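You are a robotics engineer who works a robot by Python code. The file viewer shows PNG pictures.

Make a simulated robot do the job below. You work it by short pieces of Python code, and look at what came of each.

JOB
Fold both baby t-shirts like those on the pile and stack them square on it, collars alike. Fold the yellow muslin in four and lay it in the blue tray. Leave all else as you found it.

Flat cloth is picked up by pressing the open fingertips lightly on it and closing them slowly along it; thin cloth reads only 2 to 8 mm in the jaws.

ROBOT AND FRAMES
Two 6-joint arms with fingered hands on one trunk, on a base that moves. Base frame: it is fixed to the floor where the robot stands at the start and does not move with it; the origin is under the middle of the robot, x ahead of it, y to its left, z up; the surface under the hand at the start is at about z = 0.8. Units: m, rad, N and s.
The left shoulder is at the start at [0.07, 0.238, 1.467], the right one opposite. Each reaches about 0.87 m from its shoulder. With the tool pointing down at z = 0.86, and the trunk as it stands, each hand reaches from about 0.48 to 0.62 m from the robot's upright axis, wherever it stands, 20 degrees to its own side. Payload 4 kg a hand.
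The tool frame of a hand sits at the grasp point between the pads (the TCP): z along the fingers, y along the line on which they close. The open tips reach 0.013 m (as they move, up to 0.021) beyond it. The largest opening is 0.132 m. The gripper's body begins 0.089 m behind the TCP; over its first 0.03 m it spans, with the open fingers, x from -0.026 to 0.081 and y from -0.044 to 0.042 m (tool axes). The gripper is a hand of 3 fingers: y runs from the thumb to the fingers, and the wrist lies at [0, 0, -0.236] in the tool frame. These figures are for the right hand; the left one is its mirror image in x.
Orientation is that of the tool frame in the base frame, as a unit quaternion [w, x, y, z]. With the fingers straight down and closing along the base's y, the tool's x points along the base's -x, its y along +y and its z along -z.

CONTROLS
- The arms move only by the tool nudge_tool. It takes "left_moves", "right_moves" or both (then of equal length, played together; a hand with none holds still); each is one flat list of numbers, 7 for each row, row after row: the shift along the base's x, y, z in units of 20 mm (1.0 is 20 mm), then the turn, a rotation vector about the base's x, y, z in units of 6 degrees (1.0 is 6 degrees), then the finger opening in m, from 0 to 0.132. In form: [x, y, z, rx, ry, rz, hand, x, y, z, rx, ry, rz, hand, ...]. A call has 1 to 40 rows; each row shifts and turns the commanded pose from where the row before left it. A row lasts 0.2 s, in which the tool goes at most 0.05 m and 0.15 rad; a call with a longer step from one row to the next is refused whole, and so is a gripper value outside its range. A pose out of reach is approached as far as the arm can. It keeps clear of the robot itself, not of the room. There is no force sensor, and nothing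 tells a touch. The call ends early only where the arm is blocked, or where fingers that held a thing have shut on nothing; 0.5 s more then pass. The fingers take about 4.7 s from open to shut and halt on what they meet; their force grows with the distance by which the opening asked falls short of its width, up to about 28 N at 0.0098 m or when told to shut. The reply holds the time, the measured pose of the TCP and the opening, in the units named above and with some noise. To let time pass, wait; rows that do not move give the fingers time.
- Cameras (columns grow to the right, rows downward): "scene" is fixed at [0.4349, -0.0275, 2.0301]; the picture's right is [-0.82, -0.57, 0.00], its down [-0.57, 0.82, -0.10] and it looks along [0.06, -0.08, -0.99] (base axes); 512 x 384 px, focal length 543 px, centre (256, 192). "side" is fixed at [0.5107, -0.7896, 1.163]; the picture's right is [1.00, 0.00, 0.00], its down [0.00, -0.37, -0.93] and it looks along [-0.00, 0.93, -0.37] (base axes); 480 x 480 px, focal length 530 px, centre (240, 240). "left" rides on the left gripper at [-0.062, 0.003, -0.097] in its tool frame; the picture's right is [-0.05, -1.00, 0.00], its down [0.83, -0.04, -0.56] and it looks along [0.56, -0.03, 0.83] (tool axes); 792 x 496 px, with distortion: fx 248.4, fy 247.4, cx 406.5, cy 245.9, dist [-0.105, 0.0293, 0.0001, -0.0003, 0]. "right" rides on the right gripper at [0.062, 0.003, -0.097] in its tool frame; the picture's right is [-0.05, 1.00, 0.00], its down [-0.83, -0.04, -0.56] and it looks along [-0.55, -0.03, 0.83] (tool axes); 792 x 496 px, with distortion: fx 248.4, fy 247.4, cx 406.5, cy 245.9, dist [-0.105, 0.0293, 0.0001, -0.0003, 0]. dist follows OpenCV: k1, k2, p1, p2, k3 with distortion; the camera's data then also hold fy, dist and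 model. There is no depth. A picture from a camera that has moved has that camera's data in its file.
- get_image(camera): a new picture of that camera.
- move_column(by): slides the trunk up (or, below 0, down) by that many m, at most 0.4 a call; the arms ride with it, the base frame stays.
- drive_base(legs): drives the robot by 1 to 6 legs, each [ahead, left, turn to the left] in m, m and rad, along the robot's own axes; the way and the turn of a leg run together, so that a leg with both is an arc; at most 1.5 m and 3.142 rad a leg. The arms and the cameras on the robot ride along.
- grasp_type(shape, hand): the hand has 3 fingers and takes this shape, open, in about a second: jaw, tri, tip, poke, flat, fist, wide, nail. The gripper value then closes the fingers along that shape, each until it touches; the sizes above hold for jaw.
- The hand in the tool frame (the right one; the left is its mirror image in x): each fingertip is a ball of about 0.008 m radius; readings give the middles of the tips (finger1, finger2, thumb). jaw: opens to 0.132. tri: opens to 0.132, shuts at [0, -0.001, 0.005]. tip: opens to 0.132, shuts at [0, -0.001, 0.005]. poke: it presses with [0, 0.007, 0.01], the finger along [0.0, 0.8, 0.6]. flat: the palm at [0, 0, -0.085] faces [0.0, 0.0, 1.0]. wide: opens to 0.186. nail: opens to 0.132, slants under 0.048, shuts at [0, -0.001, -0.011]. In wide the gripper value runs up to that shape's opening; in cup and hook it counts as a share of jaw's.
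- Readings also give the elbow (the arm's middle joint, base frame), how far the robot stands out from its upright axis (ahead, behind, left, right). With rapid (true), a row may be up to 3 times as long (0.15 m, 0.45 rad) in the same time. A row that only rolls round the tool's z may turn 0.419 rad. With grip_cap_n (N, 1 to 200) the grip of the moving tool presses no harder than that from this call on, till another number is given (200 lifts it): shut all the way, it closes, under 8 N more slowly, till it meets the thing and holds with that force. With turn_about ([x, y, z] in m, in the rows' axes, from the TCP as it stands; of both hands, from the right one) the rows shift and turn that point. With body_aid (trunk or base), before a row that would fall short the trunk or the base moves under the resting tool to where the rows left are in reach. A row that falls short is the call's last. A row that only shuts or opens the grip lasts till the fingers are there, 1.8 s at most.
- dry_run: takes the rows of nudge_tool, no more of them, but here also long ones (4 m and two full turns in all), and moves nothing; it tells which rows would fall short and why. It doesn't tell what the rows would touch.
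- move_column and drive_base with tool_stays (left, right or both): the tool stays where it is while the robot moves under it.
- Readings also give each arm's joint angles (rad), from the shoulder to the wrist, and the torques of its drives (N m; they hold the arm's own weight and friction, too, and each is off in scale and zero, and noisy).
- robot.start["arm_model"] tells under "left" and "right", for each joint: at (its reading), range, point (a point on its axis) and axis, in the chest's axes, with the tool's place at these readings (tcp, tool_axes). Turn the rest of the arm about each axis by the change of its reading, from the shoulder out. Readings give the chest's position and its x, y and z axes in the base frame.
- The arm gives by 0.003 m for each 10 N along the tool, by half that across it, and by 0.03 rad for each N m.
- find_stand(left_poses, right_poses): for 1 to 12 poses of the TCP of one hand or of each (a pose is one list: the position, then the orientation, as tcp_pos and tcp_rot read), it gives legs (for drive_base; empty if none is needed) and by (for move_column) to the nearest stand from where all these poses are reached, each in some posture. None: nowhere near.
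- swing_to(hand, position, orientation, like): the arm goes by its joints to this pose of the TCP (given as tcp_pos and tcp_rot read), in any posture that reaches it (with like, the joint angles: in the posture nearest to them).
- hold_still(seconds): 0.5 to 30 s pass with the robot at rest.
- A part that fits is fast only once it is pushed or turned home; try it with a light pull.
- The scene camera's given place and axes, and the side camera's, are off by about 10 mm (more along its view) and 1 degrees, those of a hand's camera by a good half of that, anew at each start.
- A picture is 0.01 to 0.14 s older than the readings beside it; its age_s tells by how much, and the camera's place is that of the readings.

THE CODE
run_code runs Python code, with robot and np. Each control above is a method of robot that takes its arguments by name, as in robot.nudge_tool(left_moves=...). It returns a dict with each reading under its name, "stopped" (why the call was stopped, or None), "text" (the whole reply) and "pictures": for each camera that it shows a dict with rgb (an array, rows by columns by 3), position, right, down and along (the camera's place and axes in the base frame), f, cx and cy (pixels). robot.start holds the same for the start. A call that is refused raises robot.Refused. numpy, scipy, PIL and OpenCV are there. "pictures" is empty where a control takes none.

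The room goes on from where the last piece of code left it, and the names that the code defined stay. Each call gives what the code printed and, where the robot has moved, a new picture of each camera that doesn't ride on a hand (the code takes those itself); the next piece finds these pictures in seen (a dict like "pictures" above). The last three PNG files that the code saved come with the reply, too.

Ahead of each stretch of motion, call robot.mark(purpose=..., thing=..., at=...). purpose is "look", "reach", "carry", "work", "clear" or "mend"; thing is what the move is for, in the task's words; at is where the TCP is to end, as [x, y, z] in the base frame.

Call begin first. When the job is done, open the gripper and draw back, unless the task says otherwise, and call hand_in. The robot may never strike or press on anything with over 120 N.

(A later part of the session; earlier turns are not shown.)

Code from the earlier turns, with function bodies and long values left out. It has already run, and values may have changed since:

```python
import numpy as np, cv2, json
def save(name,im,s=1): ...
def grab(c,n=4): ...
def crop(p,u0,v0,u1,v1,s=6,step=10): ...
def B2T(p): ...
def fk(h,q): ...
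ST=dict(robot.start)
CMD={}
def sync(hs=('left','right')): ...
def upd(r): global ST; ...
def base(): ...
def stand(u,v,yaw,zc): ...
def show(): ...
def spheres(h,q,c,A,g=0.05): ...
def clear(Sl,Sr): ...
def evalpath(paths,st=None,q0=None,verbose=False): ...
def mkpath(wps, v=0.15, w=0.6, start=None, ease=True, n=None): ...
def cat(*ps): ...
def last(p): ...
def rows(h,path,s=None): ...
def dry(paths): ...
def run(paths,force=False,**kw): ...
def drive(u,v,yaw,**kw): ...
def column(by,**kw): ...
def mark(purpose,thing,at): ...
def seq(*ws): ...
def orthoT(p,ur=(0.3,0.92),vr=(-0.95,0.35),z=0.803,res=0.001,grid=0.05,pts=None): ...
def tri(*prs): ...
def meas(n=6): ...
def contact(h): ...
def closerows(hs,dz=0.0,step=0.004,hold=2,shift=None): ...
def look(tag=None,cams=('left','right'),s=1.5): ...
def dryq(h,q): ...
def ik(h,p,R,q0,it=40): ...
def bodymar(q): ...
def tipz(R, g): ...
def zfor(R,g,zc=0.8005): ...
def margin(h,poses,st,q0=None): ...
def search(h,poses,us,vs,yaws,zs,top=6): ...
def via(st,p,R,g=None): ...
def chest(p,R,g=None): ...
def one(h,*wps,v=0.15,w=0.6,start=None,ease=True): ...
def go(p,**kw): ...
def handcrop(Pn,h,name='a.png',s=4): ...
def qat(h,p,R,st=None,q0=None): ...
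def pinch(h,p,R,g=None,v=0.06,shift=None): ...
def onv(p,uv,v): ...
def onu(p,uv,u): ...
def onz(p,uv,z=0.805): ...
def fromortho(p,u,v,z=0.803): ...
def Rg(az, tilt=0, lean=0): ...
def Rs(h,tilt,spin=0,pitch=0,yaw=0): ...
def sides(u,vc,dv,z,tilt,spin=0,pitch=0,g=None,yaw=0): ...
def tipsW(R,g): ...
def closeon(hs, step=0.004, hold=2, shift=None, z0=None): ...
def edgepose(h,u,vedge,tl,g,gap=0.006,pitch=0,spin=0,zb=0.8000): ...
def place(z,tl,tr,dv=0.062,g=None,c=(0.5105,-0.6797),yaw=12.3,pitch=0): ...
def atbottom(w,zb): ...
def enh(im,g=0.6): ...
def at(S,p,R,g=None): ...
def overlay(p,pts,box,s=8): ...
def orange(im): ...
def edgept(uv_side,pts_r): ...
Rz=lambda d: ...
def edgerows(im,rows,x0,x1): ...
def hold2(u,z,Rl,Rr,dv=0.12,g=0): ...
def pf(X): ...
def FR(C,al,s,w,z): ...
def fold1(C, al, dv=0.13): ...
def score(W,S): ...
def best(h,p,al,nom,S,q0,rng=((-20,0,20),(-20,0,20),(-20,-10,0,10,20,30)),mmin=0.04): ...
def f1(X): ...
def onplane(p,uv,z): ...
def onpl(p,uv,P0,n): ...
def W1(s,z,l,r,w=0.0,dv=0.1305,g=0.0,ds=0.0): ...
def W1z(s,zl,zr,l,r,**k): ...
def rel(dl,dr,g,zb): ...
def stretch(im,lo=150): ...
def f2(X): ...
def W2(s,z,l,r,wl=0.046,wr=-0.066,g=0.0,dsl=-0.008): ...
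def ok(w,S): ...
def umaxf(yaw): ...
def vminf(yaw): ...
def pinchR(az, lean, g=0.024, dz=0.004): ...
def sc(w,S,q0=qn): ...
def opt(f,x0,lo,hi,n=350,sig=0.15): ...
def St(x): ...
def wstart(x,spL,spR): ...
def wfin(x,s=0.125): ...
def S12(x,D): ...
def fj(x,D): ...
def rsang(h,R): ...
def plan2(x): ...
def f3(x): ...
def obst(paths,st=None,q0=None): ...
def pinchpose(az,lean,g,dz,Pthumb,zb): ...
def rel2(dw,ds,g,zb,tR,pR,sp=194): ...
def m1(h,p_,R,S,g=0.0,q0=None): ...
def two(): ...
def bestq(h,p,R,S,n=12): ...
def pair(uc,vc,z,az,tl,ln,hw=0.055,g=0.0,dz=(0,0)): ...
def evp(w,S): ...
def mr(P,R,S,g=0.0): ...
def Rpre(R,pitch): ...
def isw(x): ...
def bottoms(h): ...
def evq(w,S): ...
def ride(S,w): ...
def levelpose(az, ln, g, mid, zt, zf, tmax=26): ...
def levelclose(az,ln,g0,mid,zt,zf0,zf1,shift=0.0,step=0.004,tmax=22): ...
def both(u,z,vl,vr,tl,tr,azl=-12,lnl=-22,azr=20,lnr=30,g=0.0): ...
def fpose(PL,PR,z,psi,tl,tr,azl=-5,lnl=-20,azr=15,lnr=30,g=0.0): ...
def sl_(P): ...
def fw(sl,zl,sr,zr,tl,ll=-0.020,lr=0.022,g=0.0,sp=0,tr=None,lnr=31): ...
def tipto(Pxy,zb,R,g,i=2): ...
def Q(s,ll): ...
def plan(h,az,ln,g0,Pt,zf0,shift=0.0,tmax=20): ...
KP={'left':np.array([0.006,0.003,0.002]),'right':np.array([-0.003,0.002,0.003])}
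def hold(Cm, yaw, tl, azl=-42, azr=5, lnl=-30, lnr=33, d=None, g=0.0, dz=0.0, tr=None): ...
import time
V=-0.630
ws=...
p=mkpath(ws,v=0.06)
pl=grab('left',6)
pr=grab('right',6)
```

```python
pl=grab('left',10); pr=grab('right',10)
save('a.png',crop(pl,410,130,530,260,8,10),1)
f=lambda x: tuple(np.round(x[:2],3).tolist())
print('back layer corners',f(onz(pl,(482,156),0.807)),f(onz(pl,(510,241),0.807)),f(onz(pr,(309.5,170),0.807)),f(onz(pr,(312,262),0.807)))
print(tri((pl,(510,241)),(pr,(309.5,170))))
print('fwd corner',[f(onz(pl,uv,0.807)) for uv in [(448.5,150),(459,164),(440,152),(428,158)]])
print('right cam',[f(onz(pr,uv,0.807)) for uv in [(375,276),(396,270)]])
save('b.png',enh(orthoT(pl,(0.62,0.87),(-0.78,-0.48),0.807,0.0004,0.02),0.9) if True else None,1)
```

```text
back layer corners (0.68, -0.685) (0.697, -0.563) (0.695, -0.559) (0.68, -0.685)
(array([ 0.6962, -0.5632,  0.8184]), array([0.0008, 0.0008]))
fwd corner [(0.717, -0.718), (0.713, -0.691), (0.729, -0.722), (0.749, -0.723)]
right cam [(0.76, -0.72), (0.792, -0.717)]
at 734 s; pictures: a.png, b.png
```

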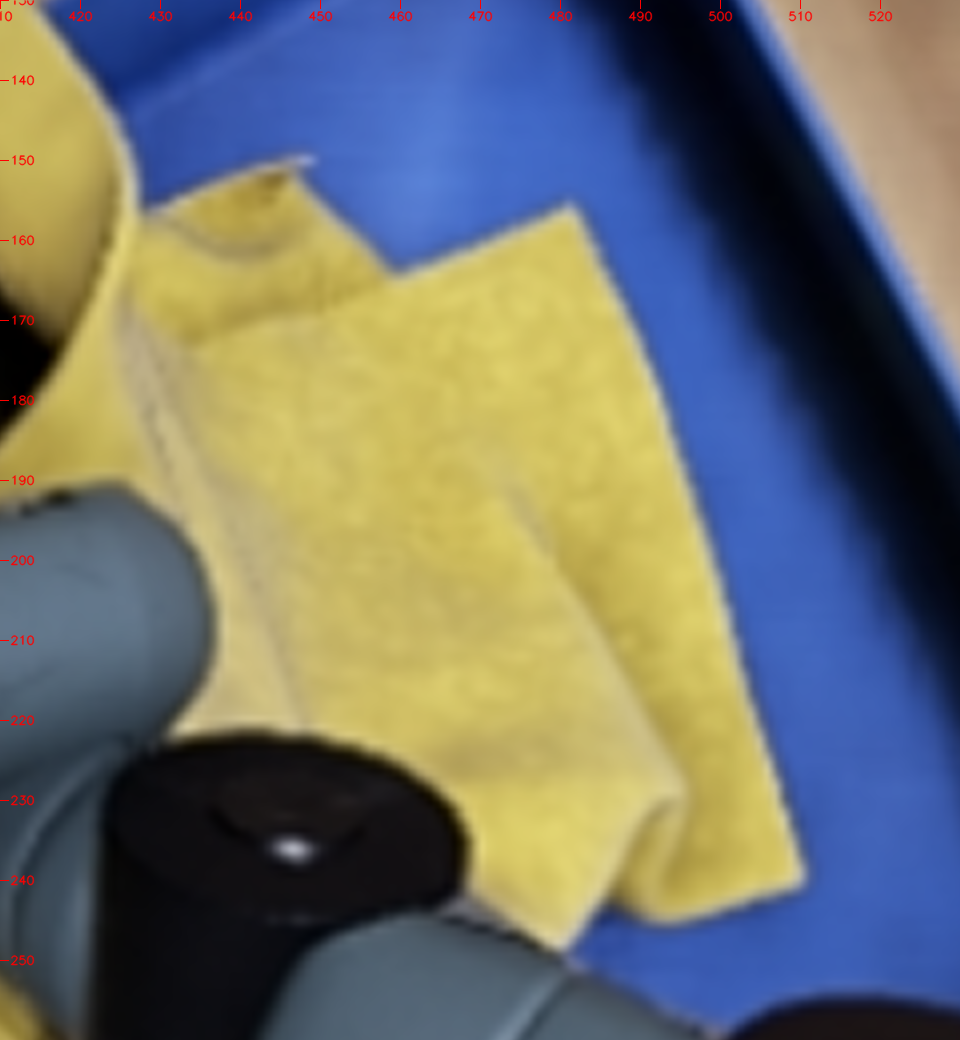

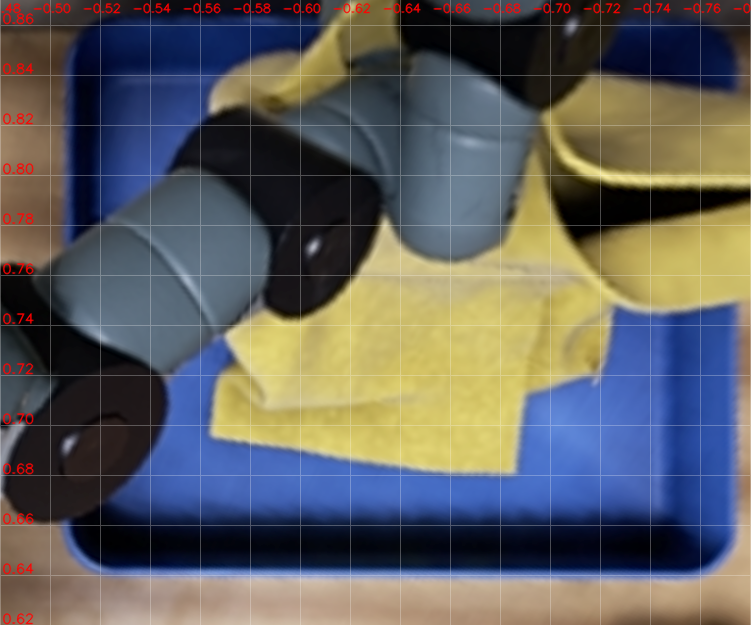

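```python
c0,A0=base()
q0={h:np.array(ST[h+'_joint angles']) for h in ('left','right')}
for dzc in (0.04,0.06,0.08,0.10):
    S=(c0+[0,0,dzc],A0)
    print('trunk',dzc)
    for (u,z) in [(0.60,1.145),(0.595,1.10),(0.73,1.04),(0.81,0.955),(0.695,0.828)]:
        o=[]
        for tl,tr in [(46,40),(40,32),(35,28),(28,22),(20,12)]:
            w=hold((u,V,z),0,tl,tr=tr)
            e,q=evalpath({h:[w[h]] for h in w},S,q0)
            o.append((tl,float(e['err']),float(min(e['marL'],e['marR'])),round(float(min(q['left'][3],q['right'][3])),2)))
        print('  ',(u,z),o)
print(robot.start['arm_model']['left']['range'])
```

```text
trunk 0.04
   (0.6, 1.145) [(46, 0.0001, -0.24, 2.13), (40, 0.0128, -0.12, 2.07), (35, 0.0437, -0.1, 2.01), (28, 0.0839, -0.07, 1.92), (20, 0.1253, -0.04, 1.8)]
   (0.595, 1.1) [(46, 0.0, -0.27, 2.11), (40, 0.0, -0.14, 2.05), (35, 0.0101, -0.13, 1.99), (28, 0.0518, -0.11, 1.91), (20, 0.0949, -0.09, 1.8)]
   (0.73, 1.04) [(46, 0.0, 0.01, 1.46), (40, 0.0, 0.08, 1.39), (35, 0.0001, 0.11, 1.32), (28, 0.0, 0.12, 1.19), (20, 0.0001, 0.13, 1.01)]
   (0.81, 0.955) [(46, 0.0, 0.12, 0.69), (40, 0.0001, 0.18, 0.5), (35, 0.0034, 0.09, 0.13), (28, 0.0227, 0.21, 0.43), (20, 0.0445, 0.2, 0.43)]
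   (0.695, 0.828) [(46, 0.0002, -0.0, 0.96), (40, 0.0, 0.05, 0.91), (35, 0.0, 0.07, 0.85), (28, 0.0, 0.11, 0.72), (20, 0.0, 0.15, 0.43)]
trunk 0.06
   (0.6, 1.145) [(46, 0.0, -0.25, 2.11), (40, 0.0, -0.13, 2.05), (35, 0.0276, -0.11, 1.99), (28, 0.0685, -0.08, 1.91), (20, 0.1105, -0.05, 1.79)]
   (0.595, 1.1) [(46, 0.0, -0.27, 2.08), (40, 0.0, -0.15, 2.03), (35, 0.0, -0.14, 1.97), (28, 0.0344, -0.12, 1.89), (20, 0.0775, -0.1, 1.78)]
   (0.73, 1.04) [(46, 0.0, 0.01, 1.43), (40, 0.0, 0.08, 1.35), (35, 0.0002, 0.11, 1.28), (28, 0.0001, 0.12, 1.16), (20, 0.0002, 0.13, 0.97)]
   (0.81, 0.955) [(46, 0.0001, 0.13, 0.56), (40, 0.0002, 0.15, 0.19), (35, 0.011, 0.21, 0.45), (28, 0.0294, 0.21, 0.43), (20, 0.0506, 0.2, 0.25)]
   (0.695, 0.828) [(46, 0.0, 0.01, 0.84), (40, 0.0001, 0.06, 0.79), (35, 0.0001, 0.08, 0.72), (28, 0.0, 0.11, 0.56), (20, 0.0066, 0.03, 0.07)]
trunk 0.08
   (0.6, 1.145) [(46, 0.0, -0.25, 2.09), (40, 0.0, -0.13, 2.04), (35, 0.0109, -0.12, 1.98), (28, 0.0521, -0.1, 1.89), (20, 0.0946, -0.07, 1.78)]
   (0.595, 1.1) [(46, 0.0, -0.26, 2.05), (40, 0.0, -0.15, 2.0), (35, 0.0, -0.14, 1.95), (28, 0.0167, -0.13, 1.87), (20, 0.0596, -0.11, 1.76)]
   (0.73, 1.04) [(46, 0.0, 0.01, 1.38), (40, 0.0, 0.08, 1.31), (35, 0.0, 0.11, 1.24), (28, 0.0001, 0.12, 1.12), (20, 0.0, 0.14, 0.93)]
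   (0.81, 0.955) [(46, 0.0001, 0.13, 0.34), (40, 0.0103, 0.0, 0.03), (35, 0.0205, 0.21, 0.43), (28, 0.0366, 0.21, 0.43), (20, 0.0573, 0.0, 0.03)]
   (0.695, 0.828) [(46, 0.0, 0.02, 0.69), (40, 0.0001, 0.07, 0.63), (35, 0.0, 0.09, 0.54), (28, 0.0008, 0.12, 0.19), (20, 0.0221, 0.01, 0.05)]
trunk 0.1
   (0.6, 1.145) [(46, 0.0, -0.25, 2.07), (40, 0.0, -0.14, 2.01), (35, 0.0002, -0.12, 1.96), (28, 0.0351, -0.11, 1.87), (20, 0.0777, -0.09, 1.77)]
   (0.595, 1.1) [(46, 0.0, -0.25, 2.02), (40, 0.0, -0.15, 1.97), (35, 0.0, -0.14, 1.92), (28, 0.0001, -0.13, 1.84), (20, 0.0413, -0.12, 1.74)]
   (0.73, 1.04) [(46, 0.0, 0.01, 1.34), (40, 0.0, 0.07, 1.27), (35, 0.0, 0.1, 1.19), (28, 0.0, 0.12, 1.07), (20, 0.0, 0.14, 0.88)]
   (0.81, 0.955) [(46, 0.0087, 0.0, 0.03), (40, 0.0171, 0.19, 0.54), (35, 0.0286, 0.21, 0.44), (28, 0.0443, 0.21, 0.43), (20, 0.0644, 0.0, 0.03)]
   (0.695, 0.828) [(46, 0.0, 0.04, 0.47), (40, 0.0001, 0.08, 0.37), (35, 0.0025, 0.1, 0.19), (28, 0.0181, 0.0, 0.03), (20, 0.035, 0.06, 0.1)]
[[-1.15192, 2.96706], [-0.40143, 2.56563], [0.0, 0.0], [0.03491, 2.51327], [-2.86234, 2.86234], [-2.00713, 2.00713], [-3.00197, 3.00197]]
at 734 s; pictures: none, as the robot has not moved
```

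```python
S=(c0+[0,0,0.06],A0)
w=hold((0.60,V,1.145),0,40,tr=32)
e,q=evalpath({h:[w[h]] for h in w},S,q0); print(e,{h:np.round(q[h],2) for h in q})
```

```text
{'err': np.float64(0.0), 'marL': np.float64(-0.13), 'marR': np.float64(-0.09), 'dq': np.float64(0.0), 'arms': np.float64(0.058), 'wall': np.float64(0.02), 'table': np.float64(0.222)} {'left': array([ 0.34, -0.29,  0.  ,  2.05,  0.56, -2.  , -0.14]), 'right': array([ 0.23, -0.22,  0.  ,  2.29,  0.35, -1.93,  0.29])}
at 734 s; pictures: none, as the robot has not moved
```

```python
print(tri((pl,(493,229)),(pr,(319,178))))
ws=seq(hold((0.715,V,1.10),0,35,tr=27),hold((0.685,V,1.143),0,41,tr=33))
p=mkpath(ws,v=0.09)
mark('mend','yellow muslin',(0.593,-0.605,1.143))
r=go(p)
r=drive(0.1026-0.092,-0.567,0); print(r['stopped']); show()
time.sleep(2.0)
pl=grab('left',6); pr=grab('right',6); ps=grab('side',3)
save('a.png',np.vstack([pl['rgb'],pr['rgb']]),1.5)
save('b.png',np.hstack([crop(pl,380,100,620,340,3,20),crop(pr,200,100,440,340,3,20)]),1)
print({h:np.round(CMD[h][0]+CMD[h][1]@KP[h],4) for h in CMD})
```

```text
(array([ 0.7081, -0.5837,  0.8449]), array([0.001, 0.001]))
rows 8 {'err': np.float64(0.0002), 'marL': np.float64(0.07), 'marR': np.float64(0.09), 'dq': np.float64(0.09), 'arms': np.float64(0.057), 'wall': np.float64(0.02), 'table': np.float64(0.205)}
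None
t 738.4 chest [ 0.013 -0.567  1.319] yaw 0.0 travel [-0.765, 0.175] out [0.62, 0.26, 0.3, 0.3]
left [ 0.5866 -0.5545  1.1465] err [0. 0. 0.] rot err 0.000 w 0.0 tips [[-0.012, -0.0056, 0.0005], [0.0121, 0.0093, 0.0049], [-0.0002, -0.0019, 0.0014]] 
   q [0.653, -0.19, 0.0, 1.758, 0.67, -1.93, -0.044] tau [13.97, -2.61, -0.21, 2.96, 0.61, 0.43, 0.02]
right [ 0.5893 -0.6547  1.1463] err [0. 0. 0.] rot err 0.000 w 0.0029 tips [[0.0117, 0.0069, 0.0034], [-0.0118, 0.0076, 0.0039], [0.0003, -0.0051, 0.0013]] 
   q [0.55, -0.148, 0.0, 2.023, 0.403, -1.925, 0.396] tau [13.53, -1.77, -0.45, 4.52, 0.41, 0.6, 0.01]
{'left': array([ 0.5929, -0.5529,  1.1439]), 'right': array([ 0.5927, -0.6561,  1.1435])}
at 743 s; pictures: scene, side, a.png, b.png
```

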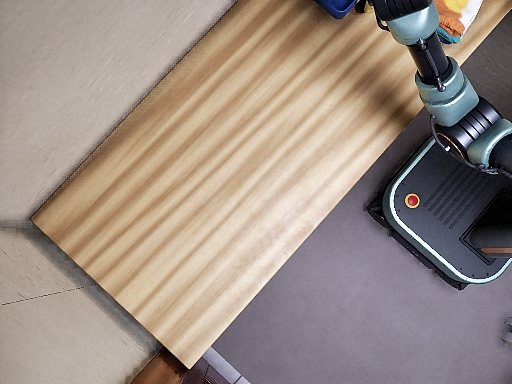

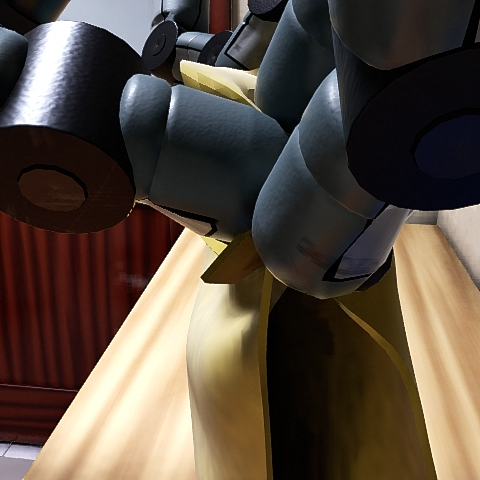

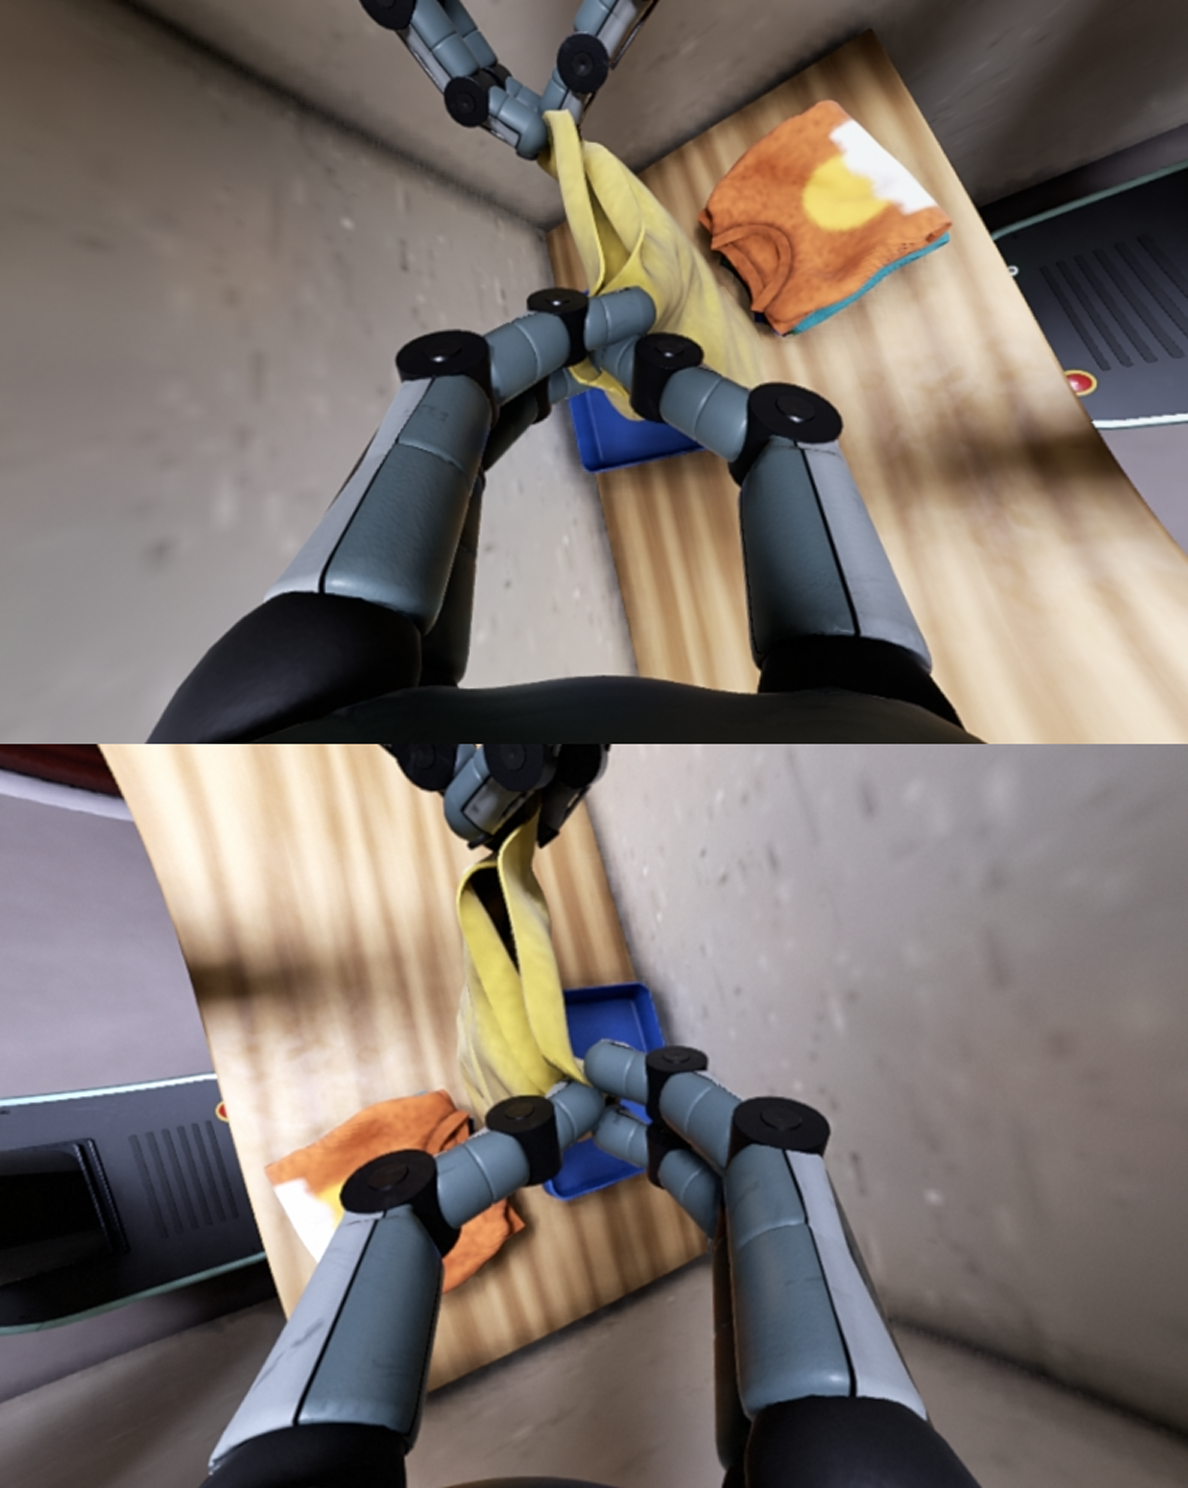

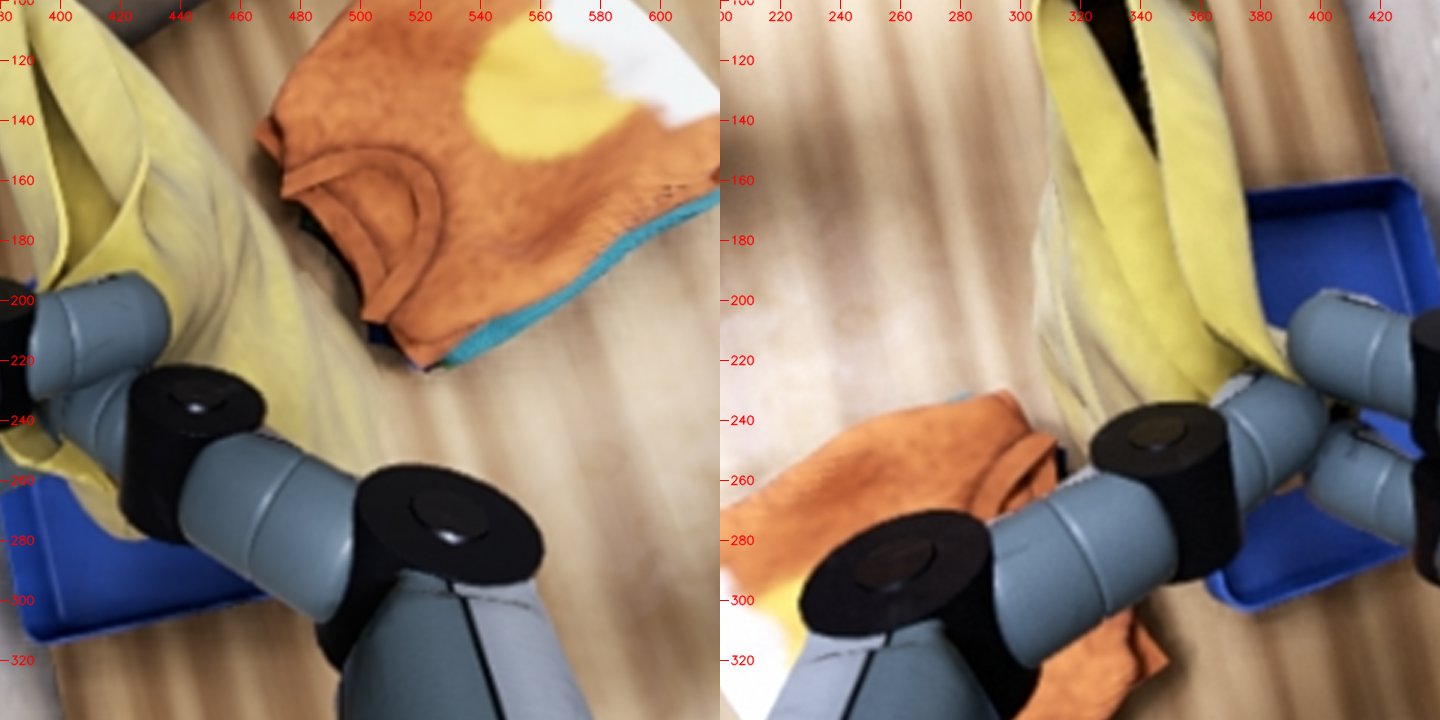

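```python
time.sleep(2.0)
a1=grab('left',1); time.sleep(0.25); a2=grab('left',1)
print(np.abs(a1['rgb'].astype(float)-a2['rgb'])[200:260,470:520].mean(), np.abs(a1['rgb'].astype(float)-a2['rgb'])[300:360,600:650].mean())
p=mkpath(seq(hold((0.593,-0.6045,1.088),0,36,tr=27)),v=0.06)
mark('mend','yellow muslin',(0.593,-0.6045,1.088))
r=go(p)
pl=grab('left',6); pr=grab('right',6); ps=grab('side',3); pc=grab('scene',4)
save('a.png',np.hstack([crop(pl,380,100,620,340,3,20),crop(pr,200,100,440,340,3,20)]),1)
save('b.png',crop(pc,300,0,420,80,8,20),1)
```

```text
5.990222222222222 5.569333333333334
rows 6 {'err': np.float64(0.0002), 'marL': np.float64(0.06), 'marR': np.float64(0.09), 'dq': np.float64(0.02), 'arms': np.float64(0.058), 'wall': np.float64(0.046), 'table': np.float64(0.194)}
at 745 s; pictures: scene, side, a.png, b.png
```

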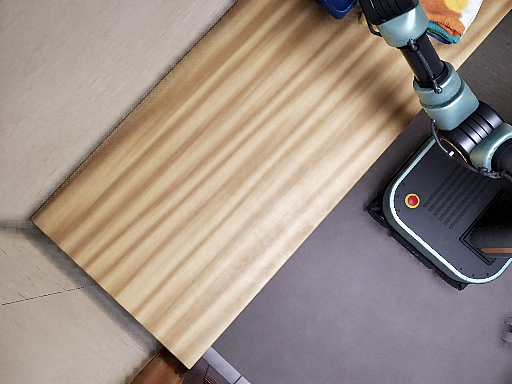

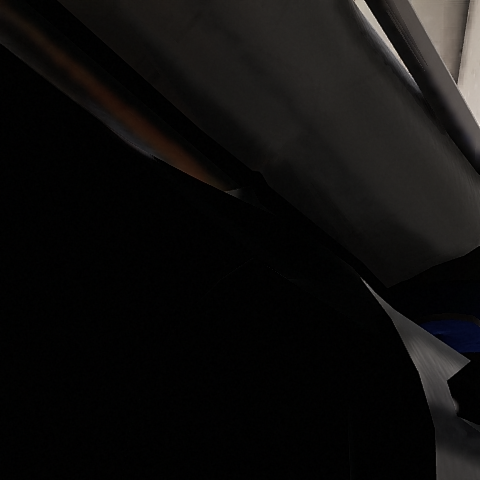

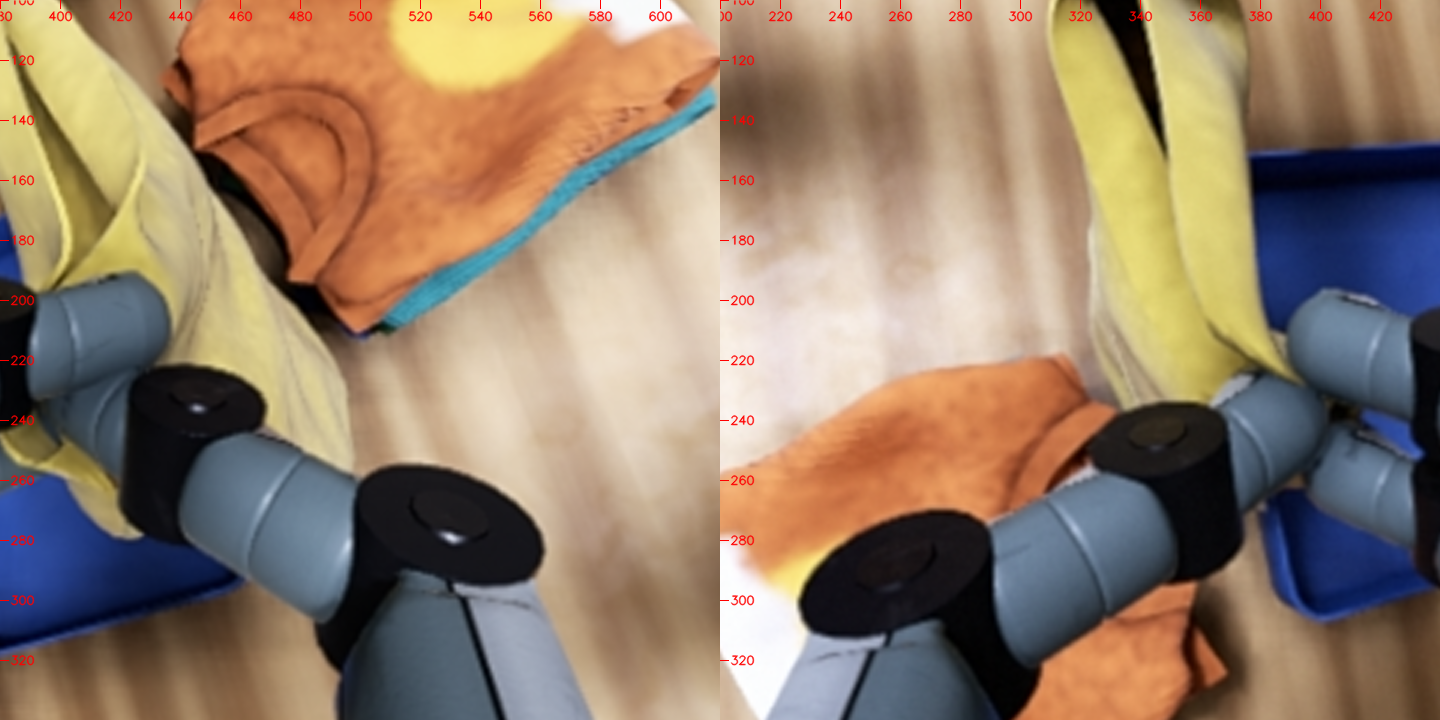

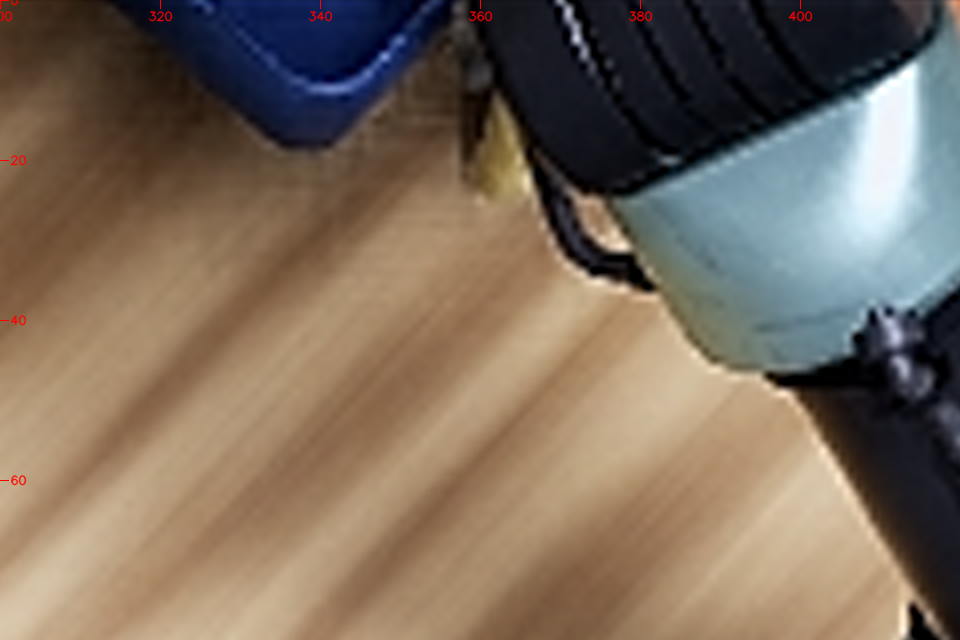

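```python
print([f(onz(pc,(362,24.5),z)) for z in (0.805,0.82,0.835)], f(onz(pc,(340,12),0.85)))
mark('work','yellow muslin',(0.685,-0.630,1.088))
r=drive(0.102,-0.592,0); print(r['stopped']); show()
pl=grab('left',6); pr=grab('right',6); pc=grab('scene',4)
save('a.png',np.hstack([crop(pl,380,100,620,340,3,20),crop(pr,200,100,440,340,3,20)]),1)
print({h:np.round(CMD[h][0]+CMD[h][1]@KP[h],4) for h in CMD})
```

```text
[(0.604, -0.541), (0.602, -0.534), (0.6, -0.527)] (0.654, -0.509)
None
t 746.5 chest [ 0.105 -0.592  1.319] yaw 0.0 travel [-0.765, 0.175] out [0.62, 0.26, 0.3, 0.3]
left [ 0.6767 -0.5795  1.0901] err [0. 0. 0.] rot err 0.000 w 0.0 tips [[-0.012, -0.0056, 0.0005], [0.0121, 0.0093, 0.0049], [-0.0002, -0.0019, 0.0014]] 
   q [0.602, -0.194, 0.0, 1.67, 0.625, -1.913, -0.147] tau [13.1, -4.65, -0.05, 4.15, 0.46, 0.21, 0.06]
right [ 0.6802 -0.6794  1.0904] err [0. 0. 0.] rot err 0.000 w 0.0029 tips [[0.0117, 0.0069, 0.0034], [-0.0118, 0.0076, 0.0039], [-0.0007, -0.0038, 0.0014]] 
   q [0.494, -0.108, 0.0, 1.922, 0.466, -1.88, 0.349] tau [12.17, -2.63, -0.1, 5.21, 0.34, 0.41, 0.07]
{'left': array([ 0.6829, -0.578 ,  1.0872]), 'right': array([ 0.6834, -0.6807,  1.0873])}
at 747 s; pictures: scene, side, a.png
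```

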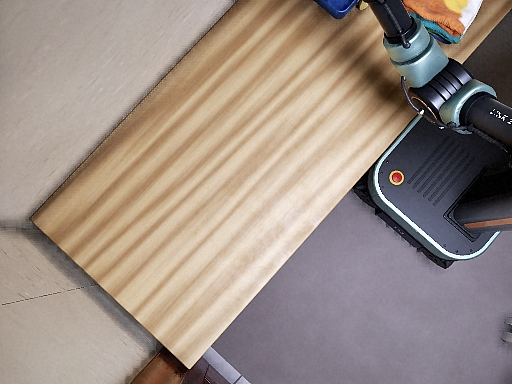

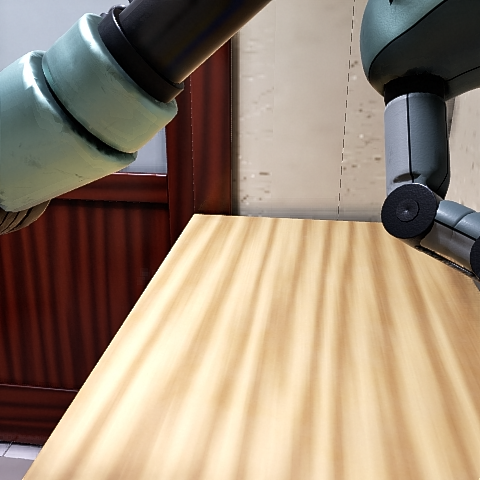

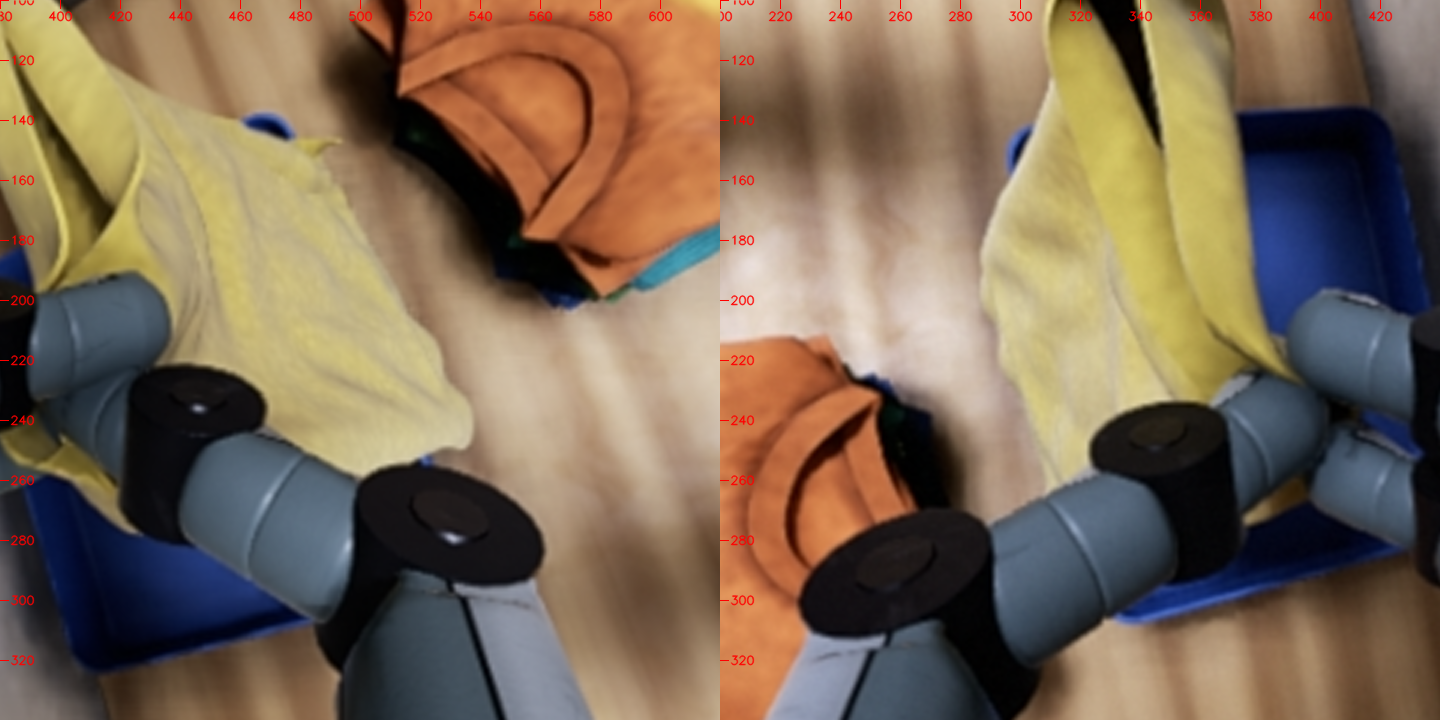

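```python
time.sleep(1.0)
pl=grab('left',12); pr=grab('right',8)
save('a.png',crop(pl,440,120,550,265,7,10),1)
for z in (0.82,0.835): print(z,[f(onz(pl,uv,z)) for uv in [(493,147),(490,158),(537,243)]])
```

```text
0.82 [(0.628, -0.728), (0.638, -0.714), (0.625, -0.572)]
0.835 [(0.628, -0.721), (0.638, -0.707), (0.625, -0.571)]
at 747 s; pictures: a.png
```

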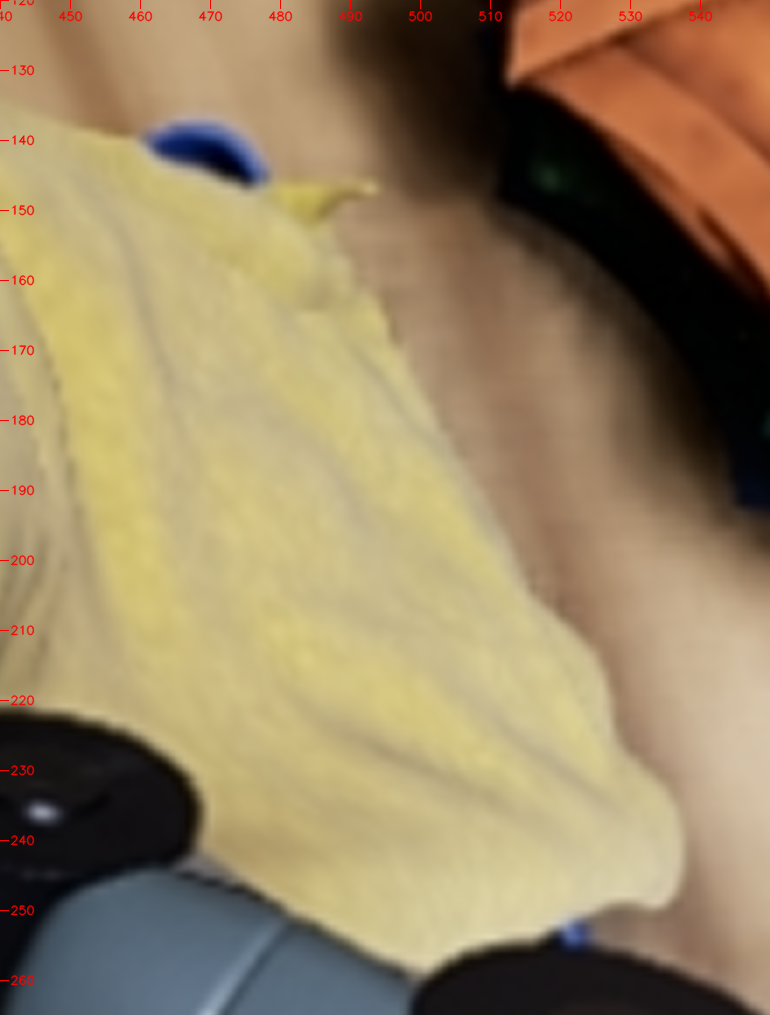

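```python
V=-0.637
ws=seq(hold((0.728,-0.632,1.052),0,32,tr=24),hold((0.772,-0.635,1.003),0,31,tr=24),hold((0.800,V,0.958),0,34,tr=27))
p=mkpath(ws,v=0.065)
print(obst(p))
mark('work','yellow muslin',(0.80,V,0.958))
r=go(p); show()
time.sleep(0.5)
pl=grab('left',8); pr=grab('right',8)
save('a.png',np.vstack([pl['rgb'],pr['rgb']]),1.5)
save('b.png',orthoT(pl,(0.60,0.87),(-0.78,-0.48),0.807,0.0004,0.02),1)
```

```text
{'pile': 0.116, 'tray': 0.099}
rows 15 {'err': np.float64(0.0001), 'marL': np.float64(0.07), 'marR': np.float64(0.12), 'dq': np.float64(0.09), 'arms': np.float64(0.058), 'wall': np.float64(0.021), 'table': np.float64(0.19)}
t 750.7 chest [ 0.104 -0.592  1.319] yaw 0.0 travel [-0.765, 0.175] out [0.74, 0.26, 0.3, 0.3]
left [ 0.7938 -0.5863  0.961 ] err [-0.1  0.6  0. ] rot err 0.004 w 0.0 tips [[-0.012, -0.0056, 0.0005], [0.0121, 0.0093, 0.0049], [-0.0002, -0.0019, 0.0014]] 
   q [0.93, -0.122, 0.0, 0.667, 0.674, -1.386, -0.539] tau [17.05, -2.2, -0.36, 4.71, 0.63, 0.09, 0.07]
right [ 0.7963 -0.6864  0.961 ] err [-0.5  0.8 -0.1] rot err 0.006 w 0.0029 tips [[0.0117, 0.0069, 0.0034], [-0.0118, 0.0076, 0.0039], [-0.0007, -0.0038, 0.0014]] 
   q [0.632, -0.044, 0.0, 1.225, 0.517, -1.372, 0.099] tau [16.21, -1.11, -0.27, 6.39, 0.49, 0.43, 0.03]
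at 751 s; pictures: scene, side, a.png, b.png
```

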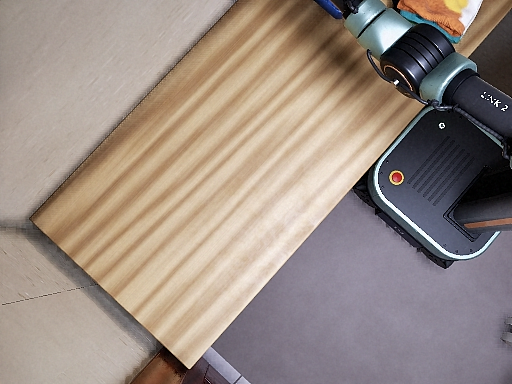

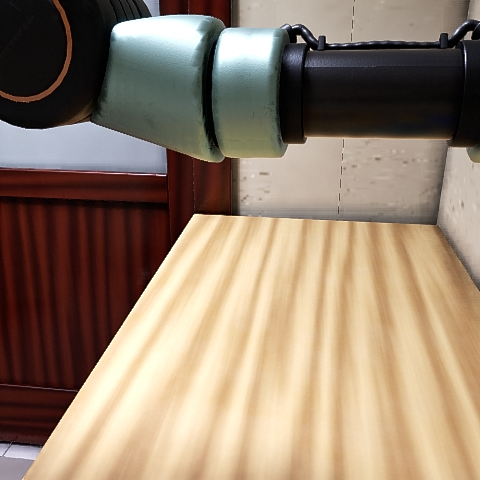

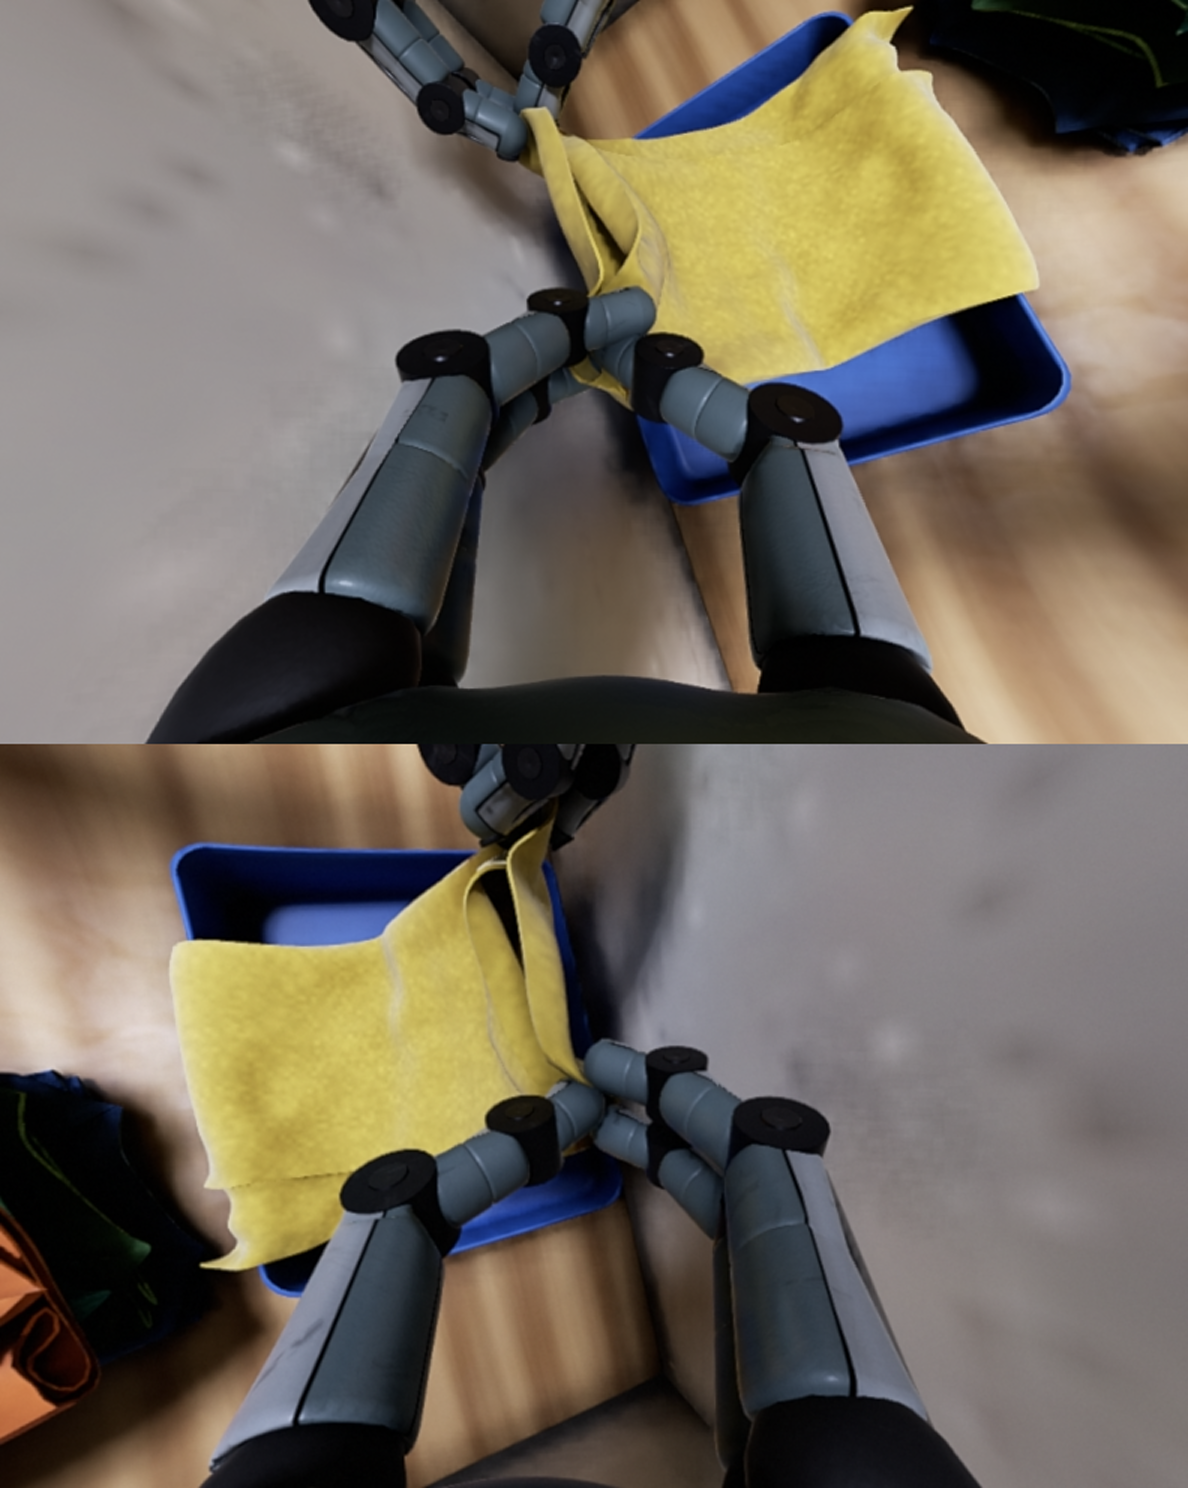

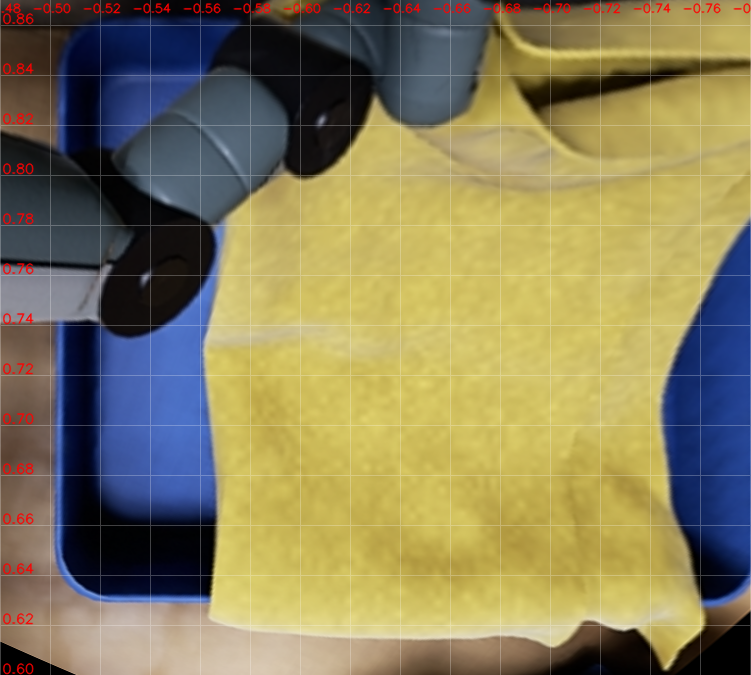

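```python
def sharp(im,k=2.0,s=6):
    im=im.astype(np.float32); b=cv2.GaussianBlur(im,(0,0),s); return np.clip(im+k*(im-b),0,255).astype(np.uint8)
pl=grab('left',14); pr=grab('right',14)
save('a.png',sharp(crop(pl,340,0,640,150,4,20),1.5,10),1)
save('b.png',sharp(crop(pr,100,240,420,380,4,20),1.5,10),1)
save('c.png',sharp(crop(pr,240,20,420,260,4,20),1.5,10),1)
```

```text
at 751 s; pictures: a.png, b.png, c.png
```

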